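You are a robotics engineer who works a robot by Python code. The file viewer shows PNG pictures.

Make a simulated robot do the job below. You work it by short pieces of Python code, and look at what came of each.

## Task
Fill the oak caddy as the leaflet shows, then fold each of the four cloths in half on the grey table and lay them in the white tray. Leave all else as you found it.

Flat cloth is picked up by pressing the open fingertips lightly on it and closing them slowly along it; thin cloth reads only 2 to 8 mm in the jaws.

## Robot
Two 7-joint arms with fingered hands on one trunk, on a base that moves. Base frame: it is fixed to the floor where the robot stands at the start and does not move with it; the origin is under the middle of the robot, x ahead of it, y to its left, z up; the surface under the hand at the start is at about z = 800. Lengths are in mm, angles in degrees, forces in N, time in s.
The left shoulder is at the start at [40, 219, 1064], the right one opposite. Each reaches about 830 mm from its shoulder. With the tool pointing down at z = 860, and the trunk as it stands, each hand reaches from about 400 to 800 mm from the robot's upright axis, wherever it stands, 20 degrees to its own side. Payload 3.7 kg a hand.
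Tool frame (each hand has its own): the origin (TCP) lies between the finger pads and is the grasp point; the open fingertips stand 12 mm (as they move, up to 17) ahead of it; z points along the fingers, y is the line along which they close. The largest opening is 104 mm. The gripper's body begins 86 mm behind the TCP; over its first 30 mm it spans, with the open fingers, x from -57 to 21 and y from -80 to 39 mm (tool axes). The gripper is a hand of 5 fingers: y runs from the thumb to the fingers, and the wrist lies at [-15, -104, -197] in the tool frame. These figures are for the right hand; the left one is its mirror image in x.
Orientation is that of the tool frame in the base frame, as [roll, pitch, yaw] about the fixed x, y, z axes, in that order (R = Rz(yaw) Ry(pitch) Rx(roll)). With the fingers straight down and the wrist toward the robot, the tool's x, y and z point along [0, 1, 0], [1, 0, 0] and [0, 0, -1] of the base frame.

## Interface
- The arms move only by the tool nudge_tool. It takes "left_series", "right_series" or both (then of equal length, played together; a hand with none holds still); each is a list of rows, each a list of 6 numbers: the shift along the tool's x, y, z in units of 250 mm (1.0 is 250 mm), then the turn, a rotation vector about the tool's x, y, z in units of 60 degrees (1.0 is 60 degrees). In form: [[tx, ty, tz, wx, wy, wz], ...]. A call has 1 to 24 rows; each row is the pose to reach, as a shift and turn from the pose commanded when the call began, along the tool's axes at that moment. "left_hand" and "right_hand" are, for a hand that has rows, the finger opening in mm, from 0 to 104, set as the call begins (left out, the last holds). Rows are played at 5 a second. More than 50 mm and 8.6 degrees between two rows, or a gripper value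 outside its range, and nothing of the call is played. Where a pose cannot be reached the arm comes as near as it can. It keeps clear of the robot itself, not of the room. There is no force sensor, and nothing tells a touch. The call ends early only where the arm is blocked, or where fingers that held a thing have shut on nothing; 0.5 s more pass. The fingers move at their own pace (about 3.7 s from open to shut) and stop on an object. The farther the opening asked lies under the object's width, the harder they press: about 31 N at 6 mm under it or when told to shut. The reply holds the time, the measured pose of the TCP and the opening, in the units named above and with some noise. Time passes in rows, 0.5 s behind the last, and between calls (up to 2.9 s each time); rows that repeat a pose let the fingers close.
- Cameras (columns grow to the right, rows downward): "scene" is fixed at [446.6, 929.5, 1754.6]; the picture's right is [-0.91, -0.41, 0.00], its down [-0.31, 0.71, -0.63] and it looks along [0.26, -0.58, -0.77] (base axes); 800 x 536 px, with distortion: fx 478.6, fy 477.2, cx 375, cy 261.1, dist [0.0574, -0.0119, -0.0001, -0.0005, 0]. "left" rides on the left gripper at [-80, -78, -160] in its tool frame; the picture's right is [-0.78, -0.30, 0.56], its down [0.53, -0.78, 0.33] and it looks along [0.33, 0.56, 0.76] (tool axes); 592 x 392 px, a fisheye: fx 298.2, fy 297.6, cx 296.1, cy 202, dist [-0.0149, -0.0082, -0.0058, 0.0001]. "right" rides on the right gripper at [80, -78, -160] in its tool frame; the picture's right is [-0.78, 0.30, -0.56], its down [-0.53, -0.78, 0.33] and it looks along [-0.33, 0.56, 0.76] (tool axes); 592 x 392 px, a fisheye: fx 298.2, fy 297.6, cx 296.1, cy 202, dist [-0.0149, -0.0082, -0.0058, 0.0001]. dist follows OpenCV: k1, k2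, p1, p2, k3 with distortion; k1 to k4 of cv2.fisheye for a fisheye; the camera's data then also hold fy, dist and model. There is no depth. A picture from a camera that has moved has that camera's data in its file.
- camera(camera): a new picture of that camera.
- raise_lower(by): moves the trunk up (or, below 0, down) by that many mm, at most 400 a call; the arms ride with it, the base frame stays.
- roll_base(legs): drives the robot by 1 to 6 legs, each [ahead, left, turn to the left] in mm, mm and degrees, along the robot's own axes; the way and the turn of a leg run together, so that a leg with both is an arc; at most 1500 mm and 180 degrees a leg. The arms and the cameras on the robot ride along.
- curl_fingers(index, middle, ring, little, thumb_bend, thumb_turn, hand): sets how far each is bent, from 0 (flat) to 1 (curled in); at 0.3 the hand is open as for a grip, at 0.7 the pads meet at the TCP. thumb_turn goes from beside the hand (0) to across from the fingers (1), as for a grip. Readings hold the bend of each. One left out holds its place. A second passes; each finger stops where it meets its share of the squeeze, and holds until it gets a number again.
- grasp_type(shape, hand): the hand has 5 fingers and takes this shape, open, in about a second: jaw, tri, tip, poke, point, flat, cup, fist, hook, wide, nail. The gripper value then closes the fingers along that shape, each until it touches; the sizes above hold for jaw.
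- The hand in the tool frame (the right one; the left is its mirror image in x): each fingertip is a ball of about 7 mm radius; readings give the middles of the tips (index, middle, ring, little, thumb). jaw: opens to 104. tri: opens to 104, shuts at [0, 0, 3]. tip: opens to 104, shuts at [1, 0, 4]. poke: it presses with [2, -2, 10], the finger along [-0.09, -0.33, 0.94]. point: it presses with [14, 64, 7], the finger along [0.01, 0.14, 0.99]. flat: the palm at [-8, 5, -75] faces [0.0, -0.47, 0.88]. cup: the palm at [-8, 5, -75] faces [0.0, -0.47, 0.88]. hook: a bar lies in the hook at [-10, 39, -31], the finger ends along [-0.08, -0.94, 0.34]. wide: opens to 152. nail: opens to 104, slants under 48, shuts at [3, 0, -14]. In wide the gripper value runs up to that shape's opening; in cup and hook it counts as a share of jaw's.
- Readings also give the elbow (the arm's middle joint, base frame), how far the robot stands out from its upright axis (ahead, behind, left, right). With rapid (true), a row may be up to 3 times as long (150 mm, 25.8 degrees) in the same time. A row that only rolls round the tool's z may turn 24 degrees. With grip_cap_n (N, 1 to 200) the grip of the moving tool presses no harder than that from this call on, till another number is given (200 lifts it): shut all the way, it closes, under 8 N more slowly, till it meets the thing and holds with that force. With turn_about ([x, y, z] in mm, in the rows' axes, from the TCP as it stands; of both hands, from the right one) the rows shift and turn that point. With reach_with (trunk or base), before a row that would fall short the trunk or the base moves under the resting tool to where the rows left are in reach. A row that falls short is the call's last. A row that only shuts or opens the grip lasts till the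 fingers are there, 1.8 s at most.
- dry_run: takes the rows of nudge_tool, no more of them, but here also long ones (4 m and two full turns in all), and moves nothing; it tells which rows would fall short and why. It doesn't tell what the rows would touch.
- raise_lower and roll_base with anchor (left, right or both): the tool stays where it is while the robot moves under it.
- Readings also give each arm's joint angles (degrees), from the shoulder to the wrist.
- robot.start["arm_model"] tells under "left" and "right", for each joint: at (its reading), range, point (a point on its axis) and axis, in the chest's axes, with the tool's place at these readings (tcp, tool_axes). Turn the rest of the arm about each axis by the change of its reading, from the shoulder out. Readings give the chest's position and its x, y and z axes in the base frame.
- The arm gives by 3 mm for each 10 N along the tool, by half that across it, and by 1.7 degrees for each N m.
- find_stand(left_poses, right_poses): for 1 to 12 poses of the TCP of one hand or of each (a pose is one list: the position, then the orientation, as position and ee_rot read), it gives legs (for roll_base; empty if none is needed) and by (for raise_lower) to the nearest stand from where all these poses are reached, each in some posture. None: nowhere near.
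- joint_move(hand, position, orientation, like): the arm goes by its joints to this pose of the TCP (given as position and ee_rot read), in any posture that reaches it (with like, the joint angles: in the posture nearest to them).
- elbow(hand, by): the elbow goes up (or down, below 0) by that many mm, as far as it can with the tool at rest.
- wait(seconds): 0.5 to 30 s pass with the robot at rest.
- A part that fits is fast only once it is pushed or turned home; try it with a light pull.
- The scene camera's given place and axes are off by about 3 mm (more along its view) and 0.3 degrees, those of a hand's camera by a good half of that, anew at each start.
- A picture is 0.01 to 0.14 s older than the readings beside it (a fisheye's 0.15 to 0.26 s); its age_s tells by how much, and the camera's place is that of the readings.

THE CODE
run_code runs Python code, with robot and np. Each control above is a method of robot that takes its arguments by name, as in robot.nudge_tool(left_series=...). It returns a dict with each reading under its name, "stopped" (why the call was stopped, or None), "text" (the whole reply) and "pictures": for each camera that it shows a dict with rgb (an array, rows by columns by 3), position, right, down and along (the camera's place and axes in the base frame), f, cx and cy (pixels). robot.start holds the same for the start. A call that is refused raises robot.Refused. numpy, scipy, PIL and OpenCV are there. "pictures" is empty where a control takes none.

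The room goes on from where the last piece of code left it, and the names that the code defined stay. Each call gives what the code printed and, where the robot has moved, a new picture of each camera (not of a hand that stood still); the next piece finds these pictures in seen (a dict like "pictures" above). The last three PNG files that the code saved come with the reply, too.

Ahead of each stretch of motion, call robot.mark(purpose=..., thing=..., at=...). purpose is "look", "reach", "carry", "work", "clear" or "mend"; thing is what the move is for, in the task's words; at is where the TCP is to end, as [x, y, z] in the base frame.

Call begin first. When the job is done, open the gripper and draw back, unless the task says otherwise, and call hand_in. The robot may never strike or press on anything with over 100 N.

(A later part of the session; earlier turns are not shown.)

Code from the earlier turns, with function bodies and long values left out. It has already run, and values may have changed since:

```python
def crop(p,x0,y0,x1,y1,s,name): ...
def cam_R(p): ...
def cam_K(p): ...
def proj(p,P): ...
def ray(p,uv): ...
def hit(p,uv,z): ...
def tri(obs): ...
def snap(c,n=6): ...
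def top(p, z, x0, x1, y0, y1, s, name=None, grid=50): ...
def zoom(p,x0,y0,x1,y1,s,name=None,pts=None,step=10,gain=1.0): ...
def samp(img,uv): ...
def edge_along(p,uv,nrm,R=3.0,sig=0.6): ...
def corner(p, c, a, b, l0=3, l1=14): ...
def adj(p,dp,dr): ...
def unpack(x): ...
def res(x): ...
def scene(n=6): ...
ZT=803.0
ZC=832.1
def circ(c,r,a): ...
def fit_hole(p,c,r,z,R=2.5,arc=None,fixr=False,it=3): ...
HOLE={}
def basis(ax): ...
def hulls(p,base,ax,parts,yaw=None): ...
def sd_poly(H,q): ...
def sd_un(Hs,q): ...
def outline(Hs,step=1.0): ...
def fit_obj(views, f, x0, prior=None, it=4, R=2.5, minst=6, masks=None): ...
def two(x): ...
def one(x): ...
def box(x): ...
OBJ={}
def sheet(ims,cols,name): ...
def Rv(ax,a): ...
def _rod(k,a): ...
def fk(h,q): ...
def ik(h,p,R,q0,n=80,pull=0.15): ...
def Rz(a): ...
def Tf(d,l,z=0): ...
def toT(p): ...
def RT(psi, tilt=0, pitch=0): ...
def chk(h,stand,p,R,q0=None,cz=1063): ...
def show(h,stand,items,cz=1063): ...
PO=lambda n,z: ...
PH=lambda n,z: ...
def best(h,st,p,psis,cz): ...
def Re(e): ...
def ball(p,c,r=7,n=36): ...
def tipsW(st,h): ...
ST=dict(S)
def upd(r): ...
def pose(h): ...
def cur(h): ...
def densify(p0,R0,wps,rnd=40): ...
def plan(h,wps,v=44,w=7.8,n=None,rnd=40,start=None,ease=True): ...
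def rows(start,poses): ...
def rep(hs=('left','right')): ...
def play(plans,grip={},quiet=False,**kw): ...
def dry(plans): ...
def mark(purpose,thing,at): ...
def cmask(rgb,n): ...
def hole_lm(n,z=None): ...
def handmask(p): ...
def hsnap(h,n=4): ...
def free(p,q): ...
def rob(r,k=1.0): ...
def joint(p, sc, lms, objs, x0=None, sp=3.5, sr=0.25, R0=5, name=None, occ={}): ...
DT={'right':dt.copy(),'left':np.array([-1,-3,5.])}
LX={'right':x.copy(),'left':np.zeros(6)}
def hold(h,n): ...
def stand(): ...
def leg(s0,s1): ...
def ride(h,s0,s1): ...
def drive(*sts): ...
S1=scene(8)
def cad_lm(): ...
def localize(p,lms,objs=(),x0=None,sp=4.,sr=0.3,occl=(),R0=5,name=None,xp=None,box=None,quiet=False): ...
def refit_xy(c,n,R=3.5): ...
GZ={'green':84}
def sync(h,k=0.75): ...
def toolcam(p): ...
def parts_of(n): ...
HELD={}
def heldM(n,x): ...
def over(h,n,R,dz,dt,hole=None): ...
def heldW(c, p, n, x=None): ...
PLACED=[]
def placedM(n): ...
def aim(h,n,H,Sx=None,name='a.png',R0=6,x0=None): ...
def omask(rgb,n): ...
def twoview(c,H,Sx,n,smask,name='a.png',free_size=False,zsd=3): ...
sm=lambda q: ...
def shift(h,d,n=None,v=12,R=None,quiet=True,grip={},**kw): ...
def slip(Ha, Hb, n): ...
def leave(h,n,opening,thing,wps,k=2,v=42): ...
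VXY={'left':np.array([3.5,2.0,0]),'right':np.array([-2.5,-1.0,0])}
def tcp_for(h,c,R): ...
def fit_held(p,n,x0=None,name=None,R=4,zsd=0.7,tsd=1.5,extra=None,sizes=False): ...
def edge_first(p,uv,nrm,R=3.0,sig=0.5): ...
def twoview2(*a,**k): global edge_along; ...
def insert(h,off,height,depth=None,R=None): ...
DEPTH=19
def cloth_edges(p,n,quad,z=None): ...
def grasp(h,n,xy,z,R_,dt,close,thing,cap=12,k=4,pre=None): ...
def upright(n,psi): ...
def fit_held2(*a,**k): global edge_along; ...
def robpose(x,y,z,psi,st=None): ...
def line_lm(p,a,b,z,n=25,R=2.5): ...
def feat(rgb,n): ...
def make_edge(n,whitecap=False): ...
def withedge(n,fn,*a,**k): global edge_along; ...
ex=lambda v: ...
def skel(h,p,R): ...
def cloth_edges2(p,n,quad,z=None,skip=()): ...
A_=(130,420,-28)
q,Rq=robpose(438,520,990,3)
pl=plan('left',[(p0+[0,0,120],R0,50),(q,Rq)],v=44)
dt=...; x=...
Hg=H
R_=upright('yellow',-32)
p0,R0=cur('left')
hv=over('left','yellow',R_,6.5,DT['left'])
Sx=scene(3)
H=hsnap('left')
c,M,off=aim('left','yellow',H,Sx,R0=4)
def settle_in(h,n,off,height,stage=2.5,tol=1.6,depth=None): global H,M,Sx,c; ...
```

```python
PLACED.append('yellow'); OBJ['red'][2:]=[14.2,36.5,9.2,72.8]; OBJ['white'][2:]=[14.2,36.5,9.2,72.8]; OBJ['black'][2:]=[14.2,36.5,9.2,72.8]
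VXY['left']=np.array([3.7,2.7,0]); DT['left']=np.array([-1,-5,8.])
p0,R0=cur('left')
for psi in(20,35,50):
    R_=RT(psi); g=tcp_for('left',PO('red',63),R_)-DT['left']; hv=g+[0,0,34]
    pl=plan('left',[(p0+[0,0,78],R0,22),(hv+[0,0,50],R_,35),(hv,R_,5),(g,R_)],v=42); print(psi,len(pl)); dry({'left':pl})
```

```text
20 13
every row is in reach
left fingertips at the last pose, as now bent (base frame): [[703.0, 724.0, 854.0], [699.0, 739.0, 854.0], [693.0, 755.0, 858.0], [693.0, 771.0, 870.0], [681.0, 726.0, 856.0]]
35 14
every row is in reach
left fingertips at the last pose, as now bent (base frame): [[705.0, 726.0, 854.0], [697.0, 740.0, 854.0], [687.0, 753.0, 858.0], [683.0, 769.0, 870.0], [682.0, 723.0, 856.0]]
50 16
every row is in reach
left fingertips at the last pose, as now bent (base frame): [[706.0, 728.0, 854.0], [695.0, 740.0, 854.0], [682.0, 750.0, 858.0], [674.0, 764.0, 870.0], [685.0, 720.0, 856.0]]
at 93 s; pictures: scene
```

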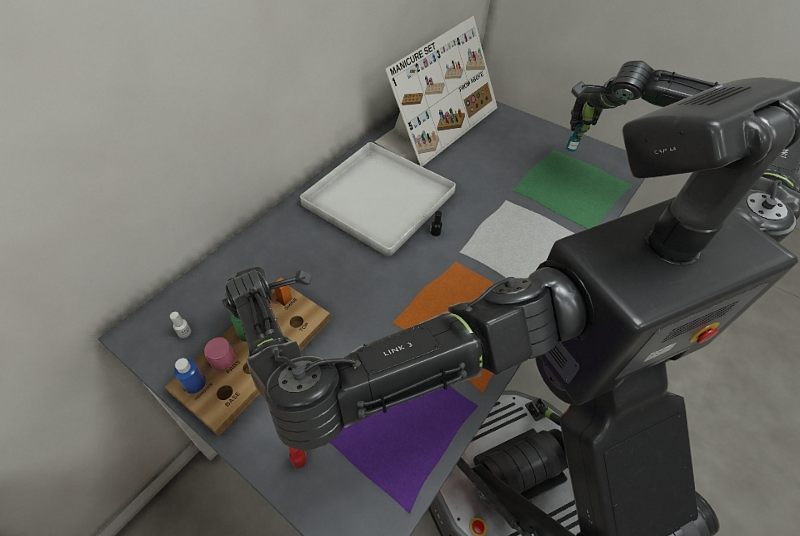

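```python
R_=RT(35); g=tcp_for('left',PO('red',63),R_)-DT['left']; hv=g+[0,0,34]
mark('clear','yellow oil bottle',p0+[0,0,78])
play({'left':[(p0+[0,0,-1],R0)]*3},{'left':36},quiet=True)
mark('reach','red polish bottle',g)
play({'left':plan('left',[(p0+[0,0,78],R0,22),(hv+[0,0,50],R_,35),(hv,R_)],v=42)}); sync('left')
Ha=hsnap('left',1); Sx=scene(3); H=hsnap('left')
print(withedge('red',fit_obj,[S1],two,OBJ['red'])[0])
c,x,dt=localize(H,['purple','caddy']+['h_'+k for k in HOLE if k not in PLACED],[],x0=[-1,-5,8,-.3,0,.4],occl=[placedM(k) for k in PLACED],R0=7,name='a.png',sp=5,sr=.4)
xy=withedge('red',refit_xy,c,'red',R=5)
xx=withedge('red',fit_obj,[c],two,np.r_[xy,OBJ['red'][2:]],masks=[lambda q:free(H,q)])[0]; print(xx)
u,v=proj(c,np.r_[xy,ZT+35])[0]; zoom(H,u-60,v-50,u+60,v+50,7,'b.png',pts=outline(hulls(c,*two(xx)),2)[0],gain=1.3)
```

```text
t 97.5 rows 13
left T [496.4 875.2 891.7] W [694.7 727.9 891.7] psi 35.1 lean 0.1 grip 36.0 q [65, 143, -106, 133, 34, -40, 88]
[695.2 726.6  13.8  37.2   9.2  71.5]
loc [0.44, -6.13, 6.86, -0.68, -0.28, 0.45] n 298 med 0.12 px tcp true-told [ 0.4 -7.7  5.9]
red xy [695.  726.9] was [694.9 727. ] med 0.14 142
[695.  726.6  14.1  36.8   9.1  73.4]
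at 97 s; pictures: scene, left, a.png, b.png
```

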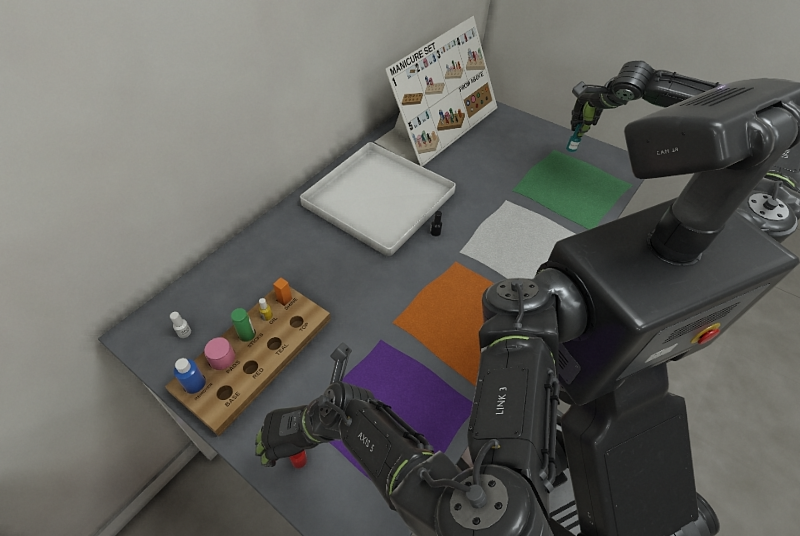

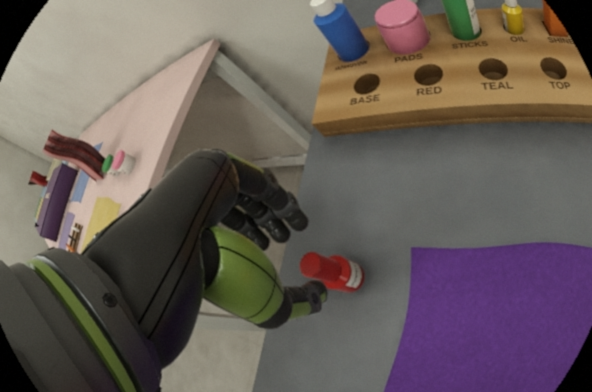

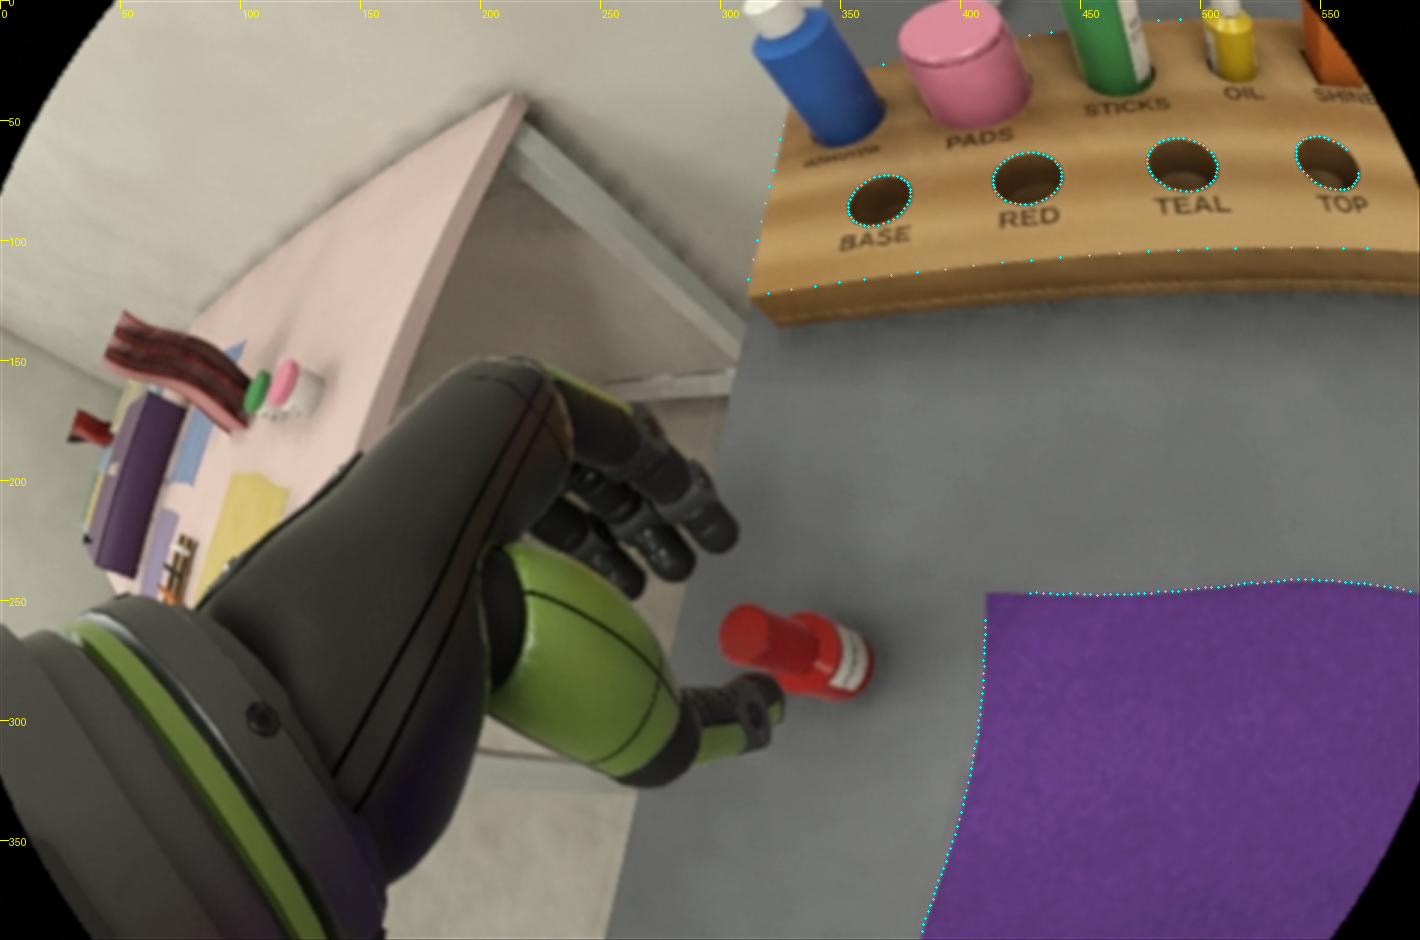

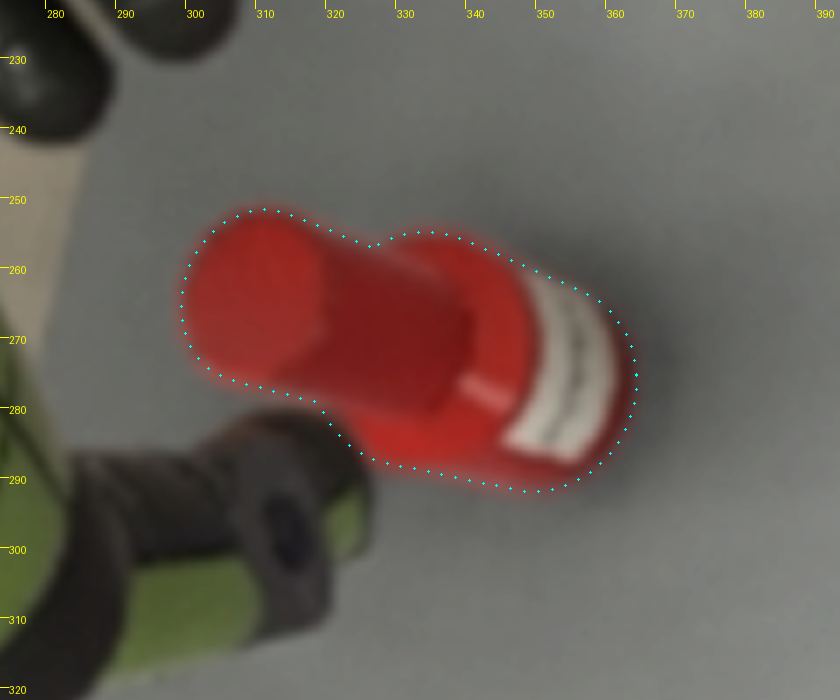

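```python
for k in('red','white','black','teal'): OBJ[k][2:]=[14.1,36.8,9.15,73.0]
grasp('left','red',xy,63,R_,dt,5,'red polish bottle',cap=11)
Ha=hsnap('left',1); H=hsnap('left'); Hg=H
HELD['red']=withedge('red',fit_held,H,'red',x0=[3.7,2.7,63,0,0],name='c.png',tsd=3)
assert 8<ST['left_grip_width']<15 and np.abs(HELD['red'][3:5]).max()<6
sync('left'); R_=upright('red',50); p0,R0=cur('left'); hv=over('left','red',R_,6.5,np.array([0,-7,7.]))
mark('carry','red polish bottle',hv-[0,0,25])
play({'left':plan('left',[(p0+[0,0,68],R0,30),(hv+[0,0,32],R_,22),(hv,R_)],v=38)})
LX['left']=np.array([0,-6,7.5,-.6,-.1,.45])
Ha=hsnap('left',1); Sx=scene(3); H=hsnap('left')
hx=withedge('red',fit_held,H,'red',name='b.png',tsd=3,R=2.5); HELD['red0']=HELD['red'].copy(); HELD['red']=hx
c,M,off=aim('left','red',H,Sx,R0=5)
```

```text
t 100.0 rows 4
left T [494.5 877.2 860.2] W [693.3 730.3 860.2] psi 35.0 lean 0.1 grip 9.9 q [70, 140, -114, 131, 27, -41, 90]
[[-7.1, 10.8, 4.4], [11.0, 10.4, 4.0], [27.8, 6.2, 0.0], [43.6, 7.3, -11.9], [0.4, -14.9, 3.1]]
held red [5.4, -0.3, 62.93, -1.29, 2.44] at tcp [4.  2.4] med 0.08 n 137
t 102.6 rows 10
left T [698.8 808.2 894.4] W [874.6 613.6 894.4] psi 49.9 lean 2.6 grip 10.5 q [55, 102, -77, 112, 46, -71, 104]
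held red [5.16, -0.17, 63.09, -1.21, 2.83] at tcp [3.8 2.9] med 0.09 n 137
loc [0.53, -6.34, 7.02, -0.19, -0.11, 0.41] n 117 med 0.20 px tcp true-told [ 0.  -6.7  6.7]
bottom off hole [0.3, -0.37] height over top 5.6 axis deg [0.3 0.4] yaw None
at 103 s; pictures: scene, left, c.png, b.png, a.png
```

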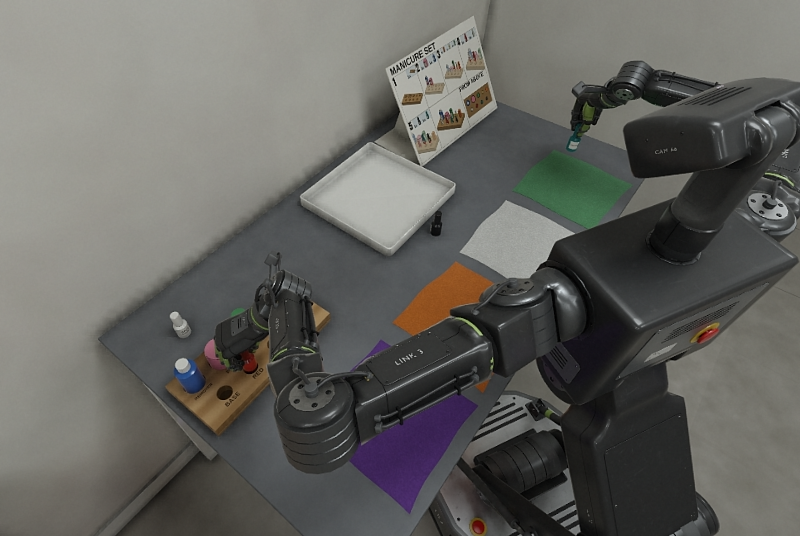

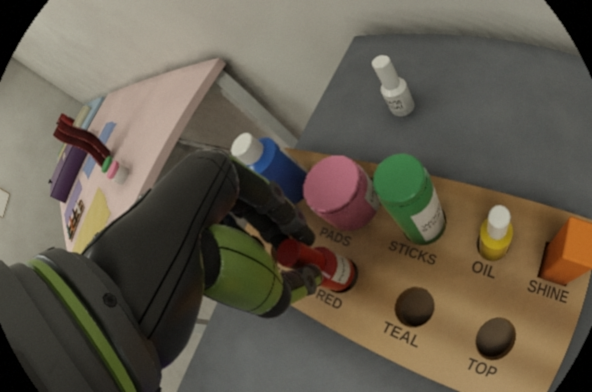

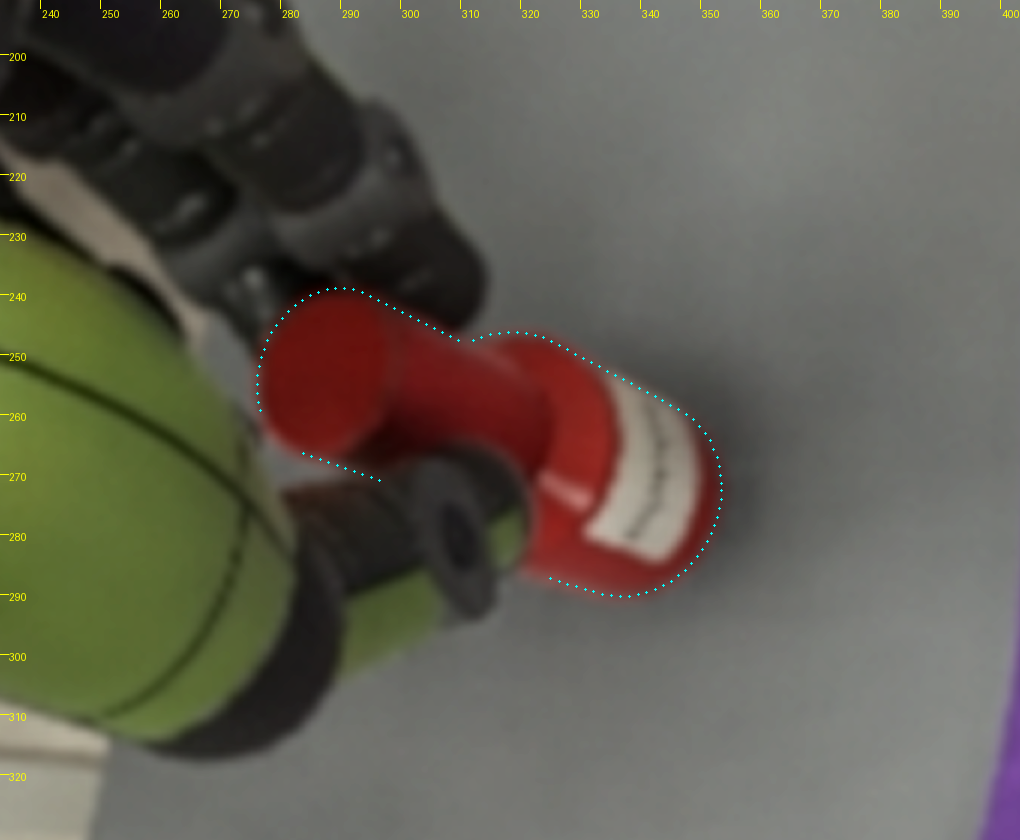

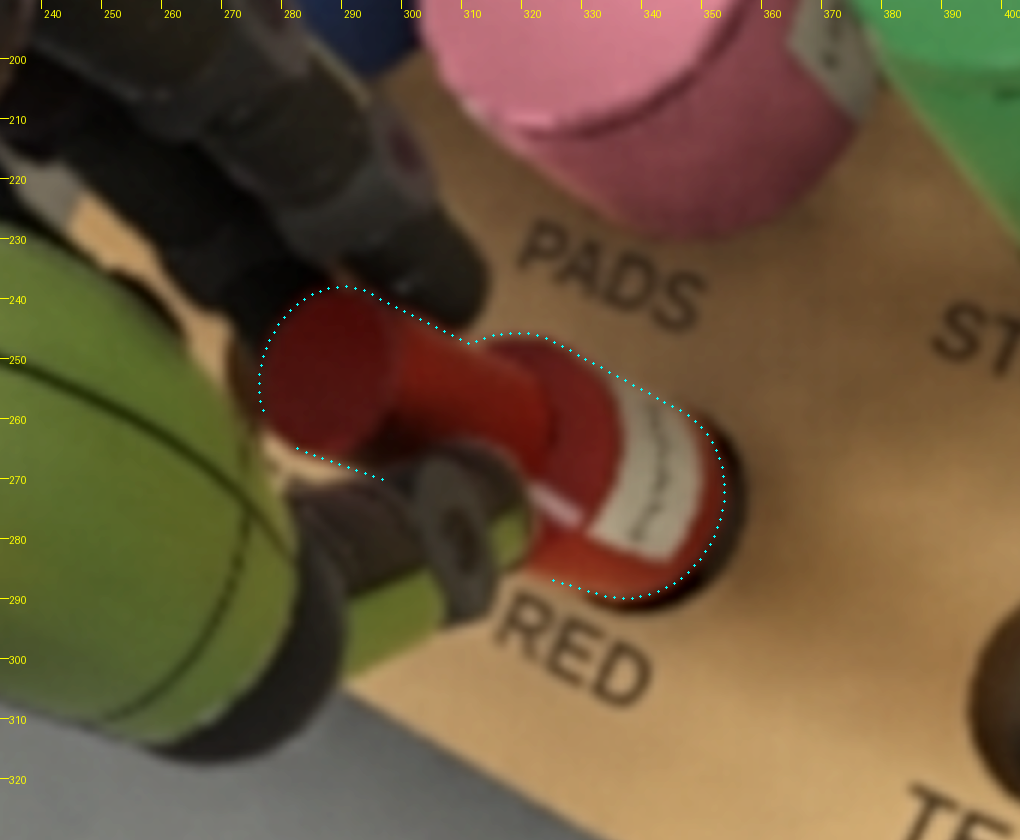

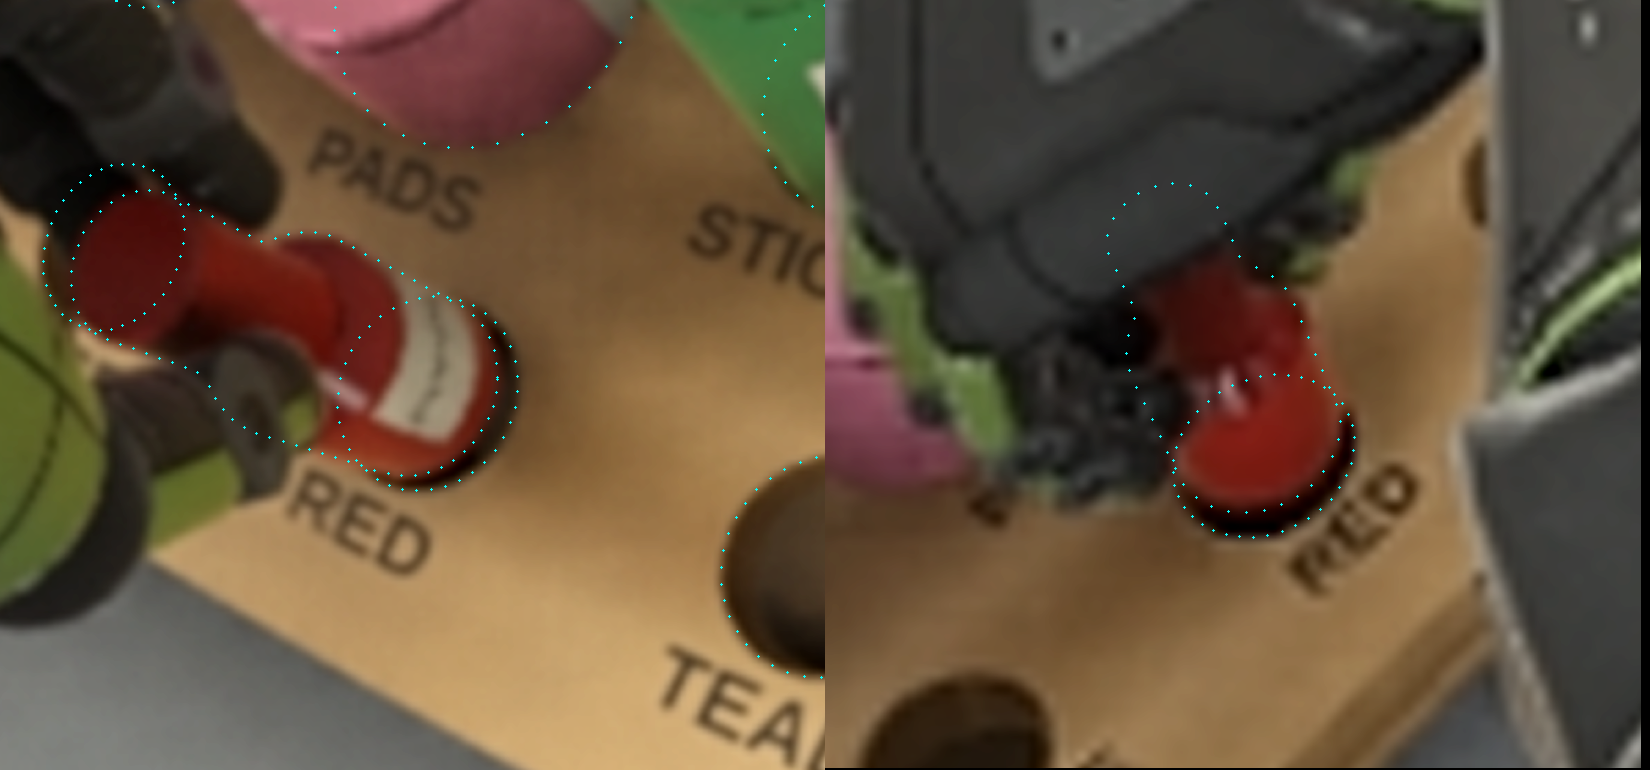

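```python
Hpre=H
insert('left',off,5.6,19)
Ha=hsnap('left',1); Sx=scene(3); H=hsnap('left')
c,M,off=aim('left','red',H,Sx,R0=3); slip(Hpre,H,'red')
```

```text
t 104.9 rows 7
left T [698.6 808.  870.4] W [874.4 613.5 870.4] psi 49.9 lean 2.6 grip 10.5 q [54, 100, -80, 110, 44, -69, 108]
loc [0.84, -6.73, 6.82, -0.16, -0.14, 0.35] n 101 med 0.28 px tcp true-told [ 0.5 -7.   6.6]
bottom off hole [0.68, -0.41] height over top -18.5 axis deg [0.3 0.3] yaw None
slip px [0.3 0.4] score 0.79
at 105 s; pictures: scene, left, a.png
```

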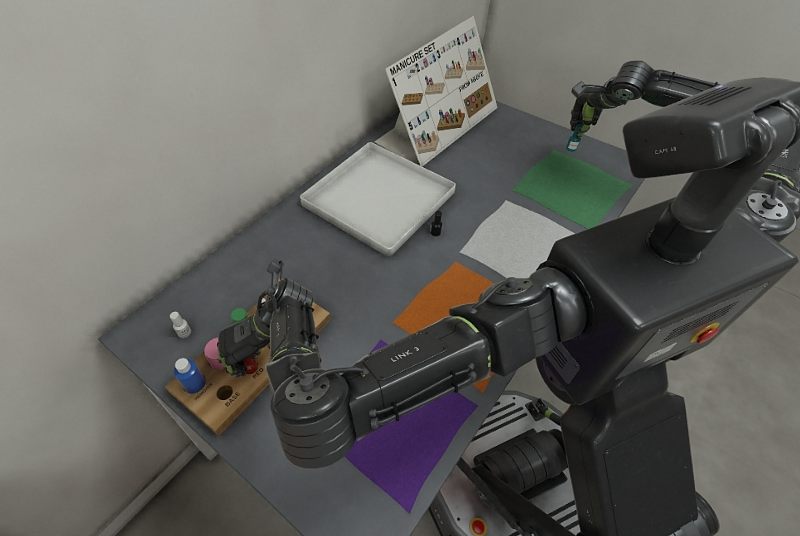

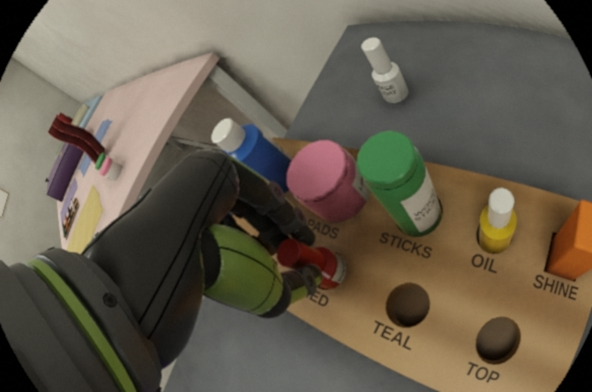

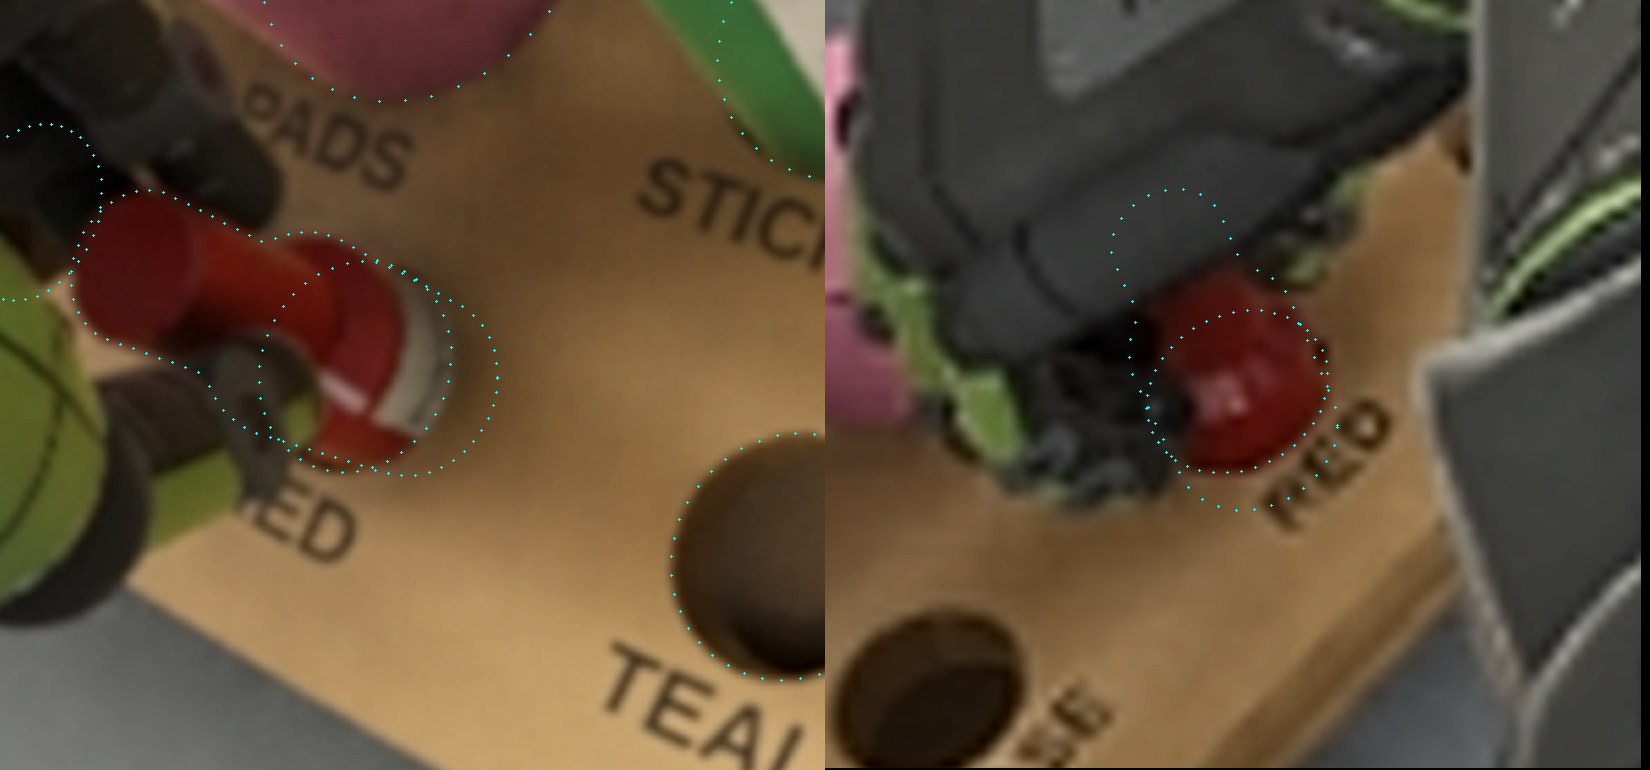

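```python
PLACED.append('red'); p0,R0=cur('left'); VXY['left']=np.array([3.9,2.6,0]); DT['left']=np.array([0,-5.5,7.])
R_=RT(32); g=tcp_for('left',PO('white',63),R_)-DT['left']; hv=g+[0,0,34]
mark('clear','red polish bottle',p0+[0,0,78])
play({'left':hold('left',2)},{'left':32},quiet=True)
mark('reach','white base coat bottle',g)
play({'left':plan('left',[(p0+[0,0,78],R0,20),(np.r_[hv[:2],p0[2]+76],R_,25),(hv,R_)],v=40)}); sync('left')
Ha=hsnap('left',1); Sx=scene(3); H=hsnap('left')
print(withedge('white',fit_obj,[S1],two,OBJ['white'])[0])
c,x,dt=localize(H,['caddy']+['h_'+k for k in HOLE if k not in PLACED],['white'],x0=[0,-5,7.5,-.5,0,.4],xp=[0,-5,7.5,-.5,0,.4],occl=[placedM(k) for k in PLACED],R0=6,name='a.png',sp=3,sr=.25)
xy=withedge('white',refit_xy,c,'white',R=4)
xx=withedge('white',fit_obj,[c],two,np.r_[xy,OBJ['white'][2:]],masks=[lambda q:free(H,q)])[0]; print(xx)
u,v=proj(c,np.r_[xy,ZT+35])[0]; zoom(H,u-60,v-50,u+60,v+50,7,'b.png',pts=outline(hulls(c,*two(xx)),2)[0],gain=1.1)
```

```text
t 108.5 rows 10
left T [893.1 832.  893. ] W [1068.9  589.4  893. ] psi 31.9 lean 0.2 grip 32.4 q [62, 72, -64, 52, 58, -57, 48]
[1071.8  587.4   14.3   34.6    9.3   71.4]
loc [-1.15, -4.13, 10.24, -0.49, 0.03, 0.39] n 19 med 0.08 px tcp true-told [-1.9 -5.2  9.4]
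white xy [1069.9  588.4] was [1070.1  588.6] med 0.29 163
[1070.5  589.4   14.5   33.4    9.6   70.3]
at 109 s; pictures: scene, left, a.png, b.png
```

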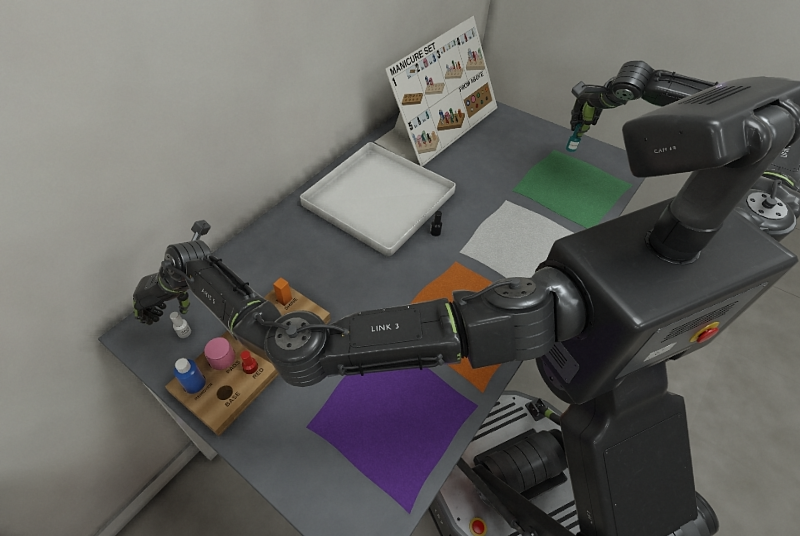

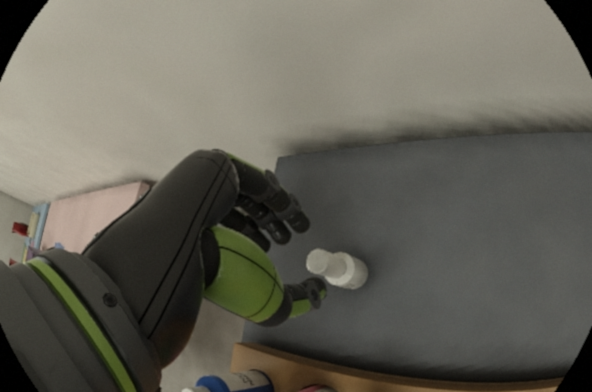

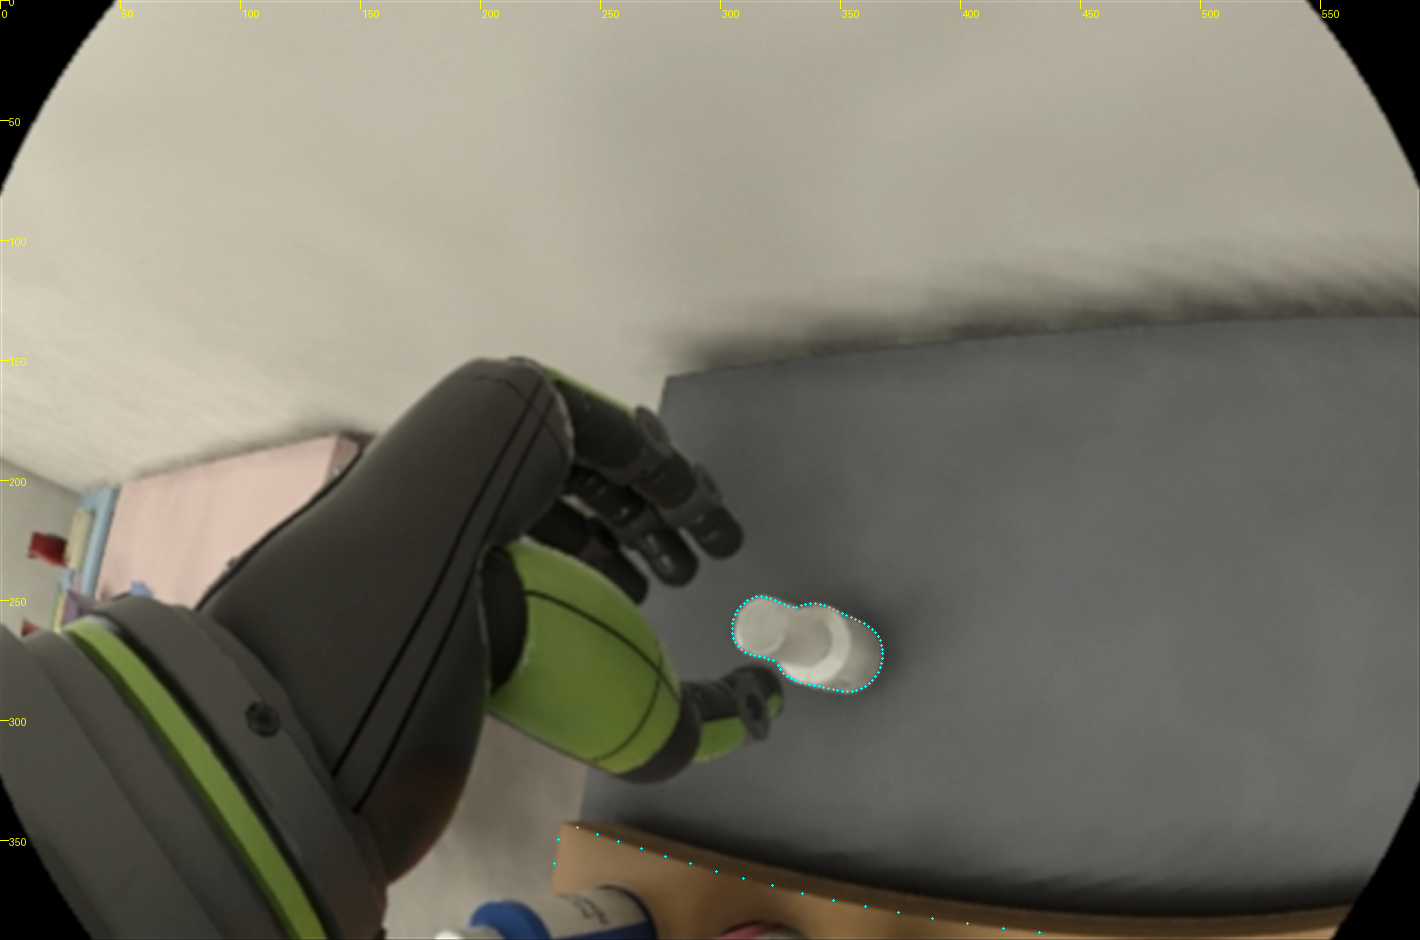

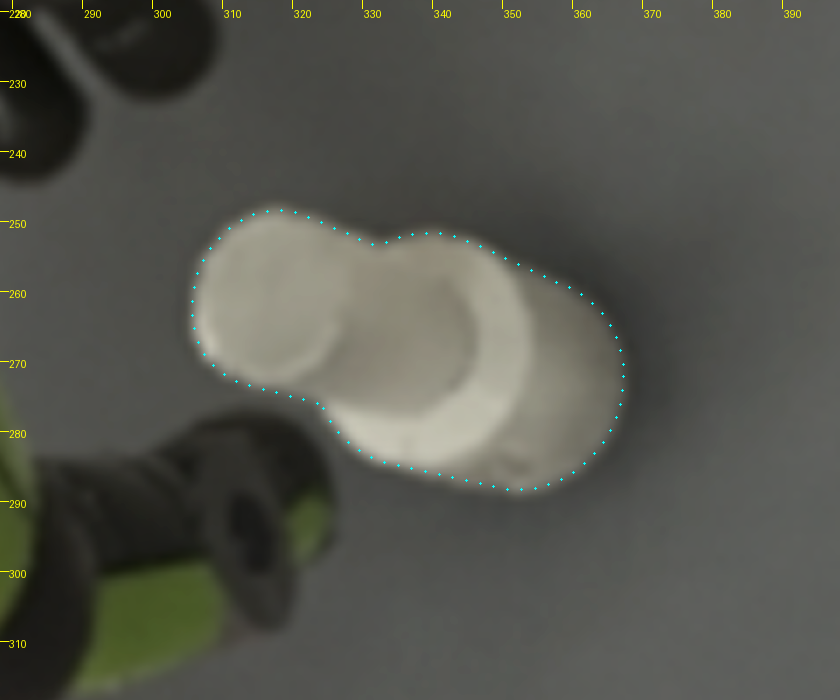

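```python
OBJ['white'][2:]=[14.4,35,9.5,71.8]
grasp('left','white',[1070.2,588.9],63,R_,np.array([-1.7,-5.0,8.8]),5,'white base coat bottle',cap=11)
Ha=hsnap('left',1); H=hsnap('left'); Hg=H
HELD['white']=withedge('white',fit_held,H,'white',x0=[3.9,2.6,63,0,0],name='c.png',tsd=3)
assert 8<ST['left_grip_width']<15 and np.abs(HELD['white'][3:5]).max()<6
sync('left'); R_=upright('white',65); p0,R0=cur('left'); hv=over('left','white',R_,7,np.array([0,-7.3,7.]))
mark('carry','white base coat bottle',hv-[0,0,25])
pl=plan('left',[(p0+[0,0,132],R0,35),(np.r_[hv[:2],p0[2]+130],R_,18),(hv,R_)],v=40)
for p,R in pl:
    b=p+R@HELD['white'][:3]+[0,-7,7]; print(int(b[2]),[int(np.linalg.norm(b[:2]-HOLE[k][0])) for k in('blue','pink','red')],end='; ')
play({'left':pl})
Ha=hsnap('left',1); Sx=scene(4); H=hsnap('left')
hx=withedge('white',fit_held,H,'white',name='b.png',tsd=3,R=2)
c,M,off=aim('left','white',H,Sx,R0=5)
```

```text
t 111.2 rows 4
left T [895.5 831.7 857.3] W [1071.1  588.5  857.3] psi 31.9 lean 0.1 grip 9.0 q [59, 69, -65, 48, 58, -52, 49]
[[-6.7, 11.1, 3.7], [10.3, 12.6, 4.7], [28.2, 6.1, 1.2], [43.0, 7.1, -12.0], [-0.6, -13.4, 3.6]]
held white [6.94, 2.38, 62.74, -0.7, 1.93] at tcp [6.2 4.5] med 0.06 n 140
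819 [149, 132, 198]; 857 [149, 132, 198]; 895 [149, 132, 198]; 928 [135, 118, 184]; 933 [99, 82, 150]; 932 [65, 49, 117]; 932 [39, 32, 88]; 931 [43, 51, 70]; 920 [67, 80, 69]; 882 [68, 80, 69]; 850 [68, 80, 69]; 839 [68, 80, 69]; t 114.0 rows 12
left T [699.4 874.7 894.7] W [891.4 678.  894.7] psi 64.9 lean 1.9 grip 10.5 q [61, 102, -82, 101, 51, -74, 106]
held white [7.17, 2.18, 62.98, -0.75, 2.75] at tcp [6.3 5.2] med 0.09 n 113
loc [2.1, -6.07, 12.0, -0.18, -0.06, 0.33] n 66 med 0.11 px tcp true-told [ 1.6 -6.6 11.6]
bottom off hole [0.97, -0.53] height over top 11.0 axis deg [-0.   0.4] yaw None
at 114 s; pictures: scene, left, c.png, b.png, a.png
```

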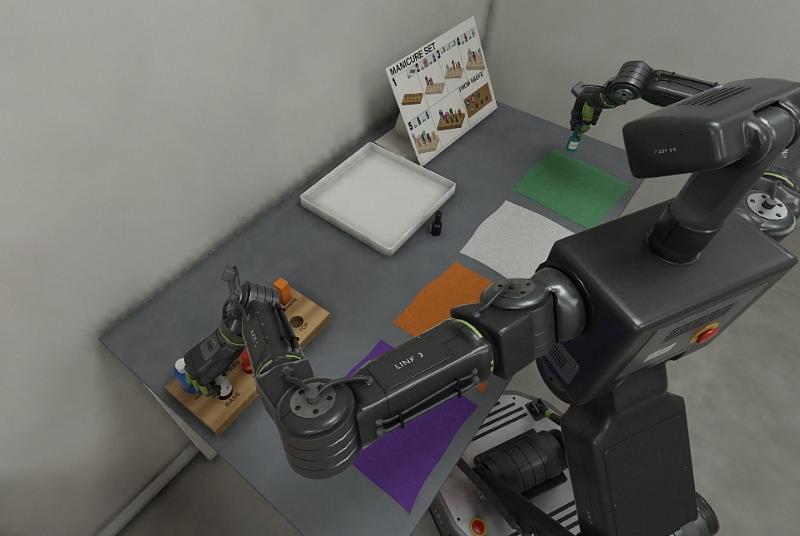

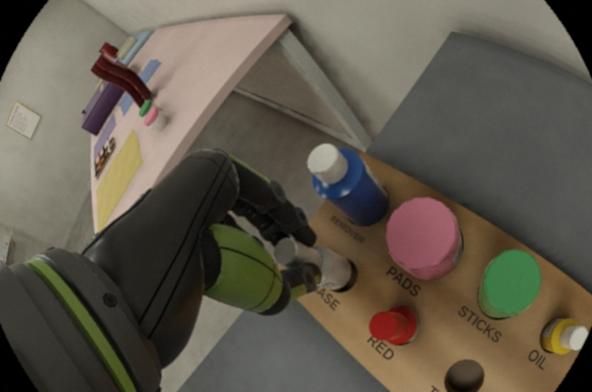

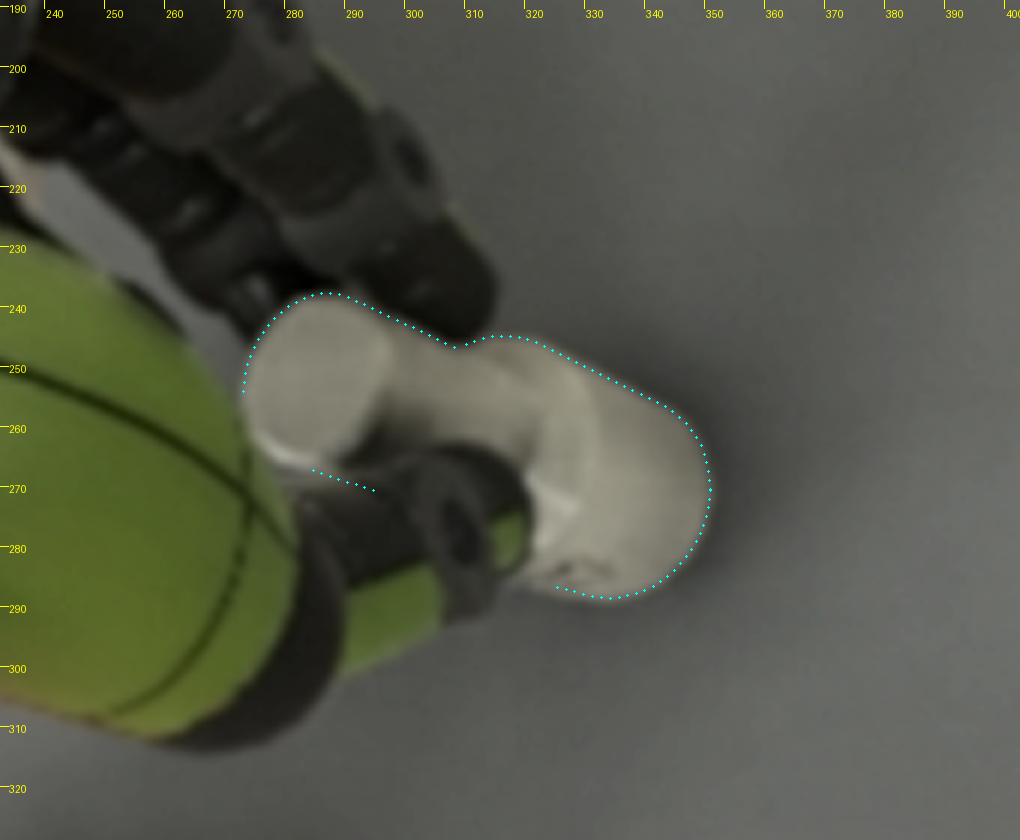

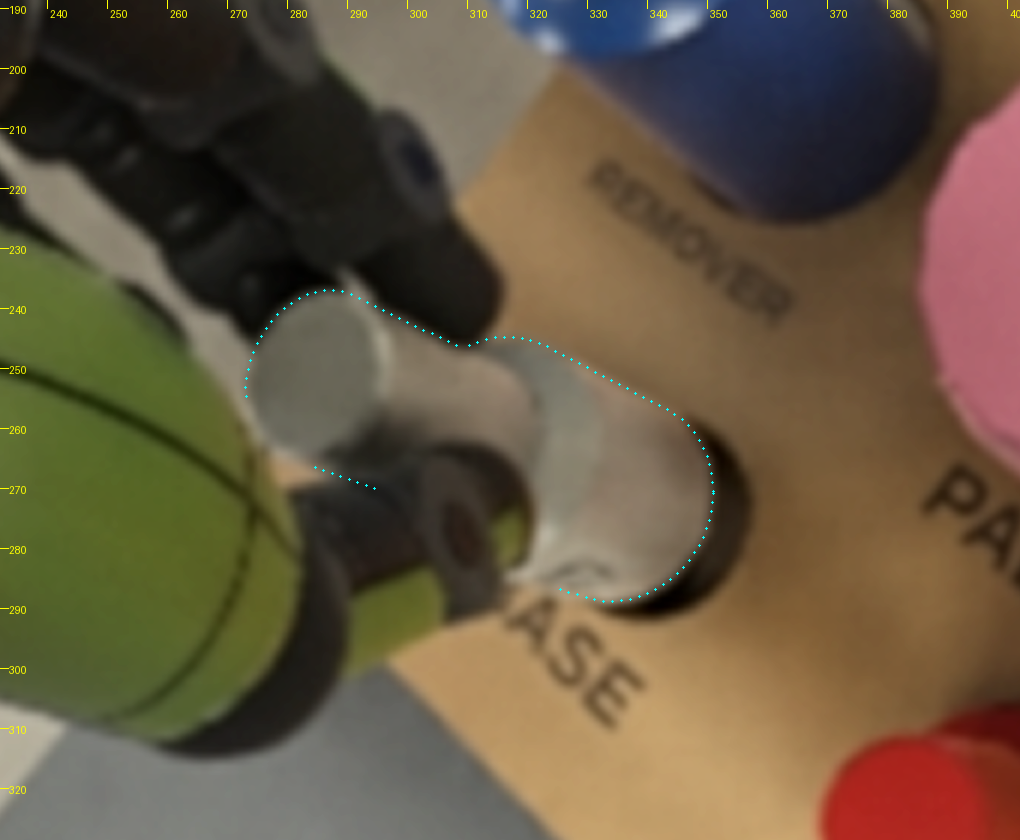

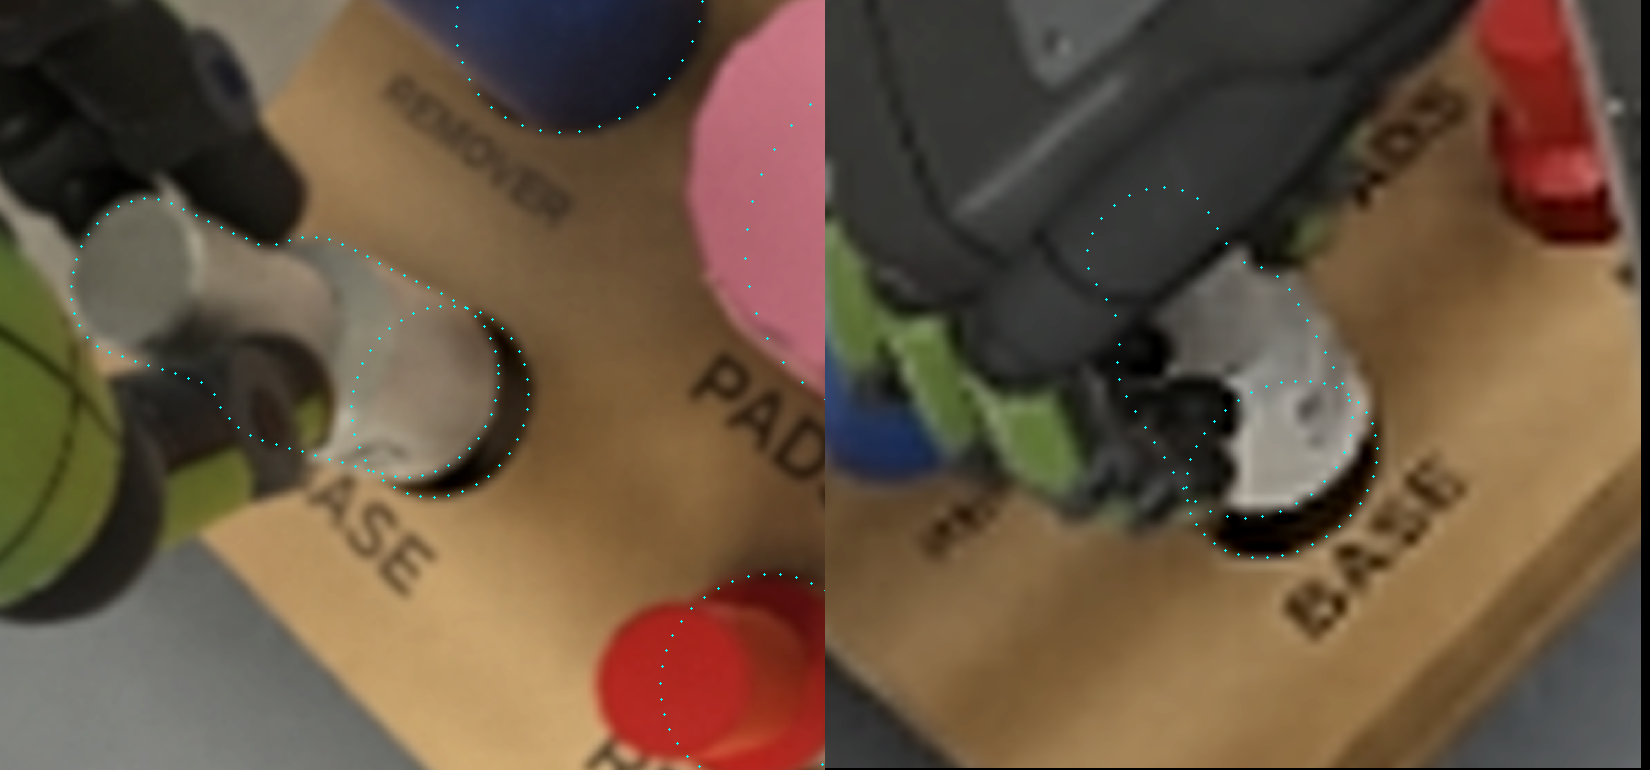

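```python
occ=[lambda c:heldW(c,H,'white')]+[placedM(k) for k in PLACED]
c,x,dt=localize(H,['caddy']+['h_'+k for k in HOLE if k not in PLACED],x0=LX['left'],xp=[0,-6,7.5,-.3,-.1,.4],occl=occ,R0=3,sr=.3,name='c.png')
HELD['white']=hx; GZ['white']=58.5; OBJ['white'][2:]=[14.3,36,9.4,72.5]
hx2=withedge('white',fit_held,H,'white',x0=[5,.5,58.5,-.7,2.7],tsd=3,R=2,zsd=2); HELD['white']=hx2
c,M,off=aim('left','white',H,Sx,R0=3)
u,v=proj(Sx,M[0]+M[1]*20)[0]; print(u,v)
x2,off2=withedge('white',twoview,c,H,Sx,'white',lambda q:((q[:,0]>u+2)&(q[:,1]>v-9))|((q[:,0]>u-1)&(q[:,1]>v+5)),name='b.png',zsd=6)
```

```text
loc [1.94, -5.49, 13.31, -0.29, -0.13, 0.49] n 71 med 0.10 px tcp true-told [ 1.3 -6.4 12.7]
held white [5.84, 0.95, 58.77, -1.94, 1.25] at tcp [3.9 2.2] med 0.06 n 115
loc [2.18, -6.08, 12.85, -0.15, -0.06, 0.43] n 71 med 0.15 px tcp true-told [ 1.5 -6.6 12.5]
bottom off hole [0.66, -2.29] height over top 15.9 axis deg [ 0.5 -0.9] yaw None
220.29248745376123 383.113838052283
two-view: off [0.52, -0.98] height 12.7 rest [0.6 0.3] n [121, 28] med 0.22 in tool [ 6.8  1.8 62. ]
at 114 s; pictures: c.png, a.png, b.png
```

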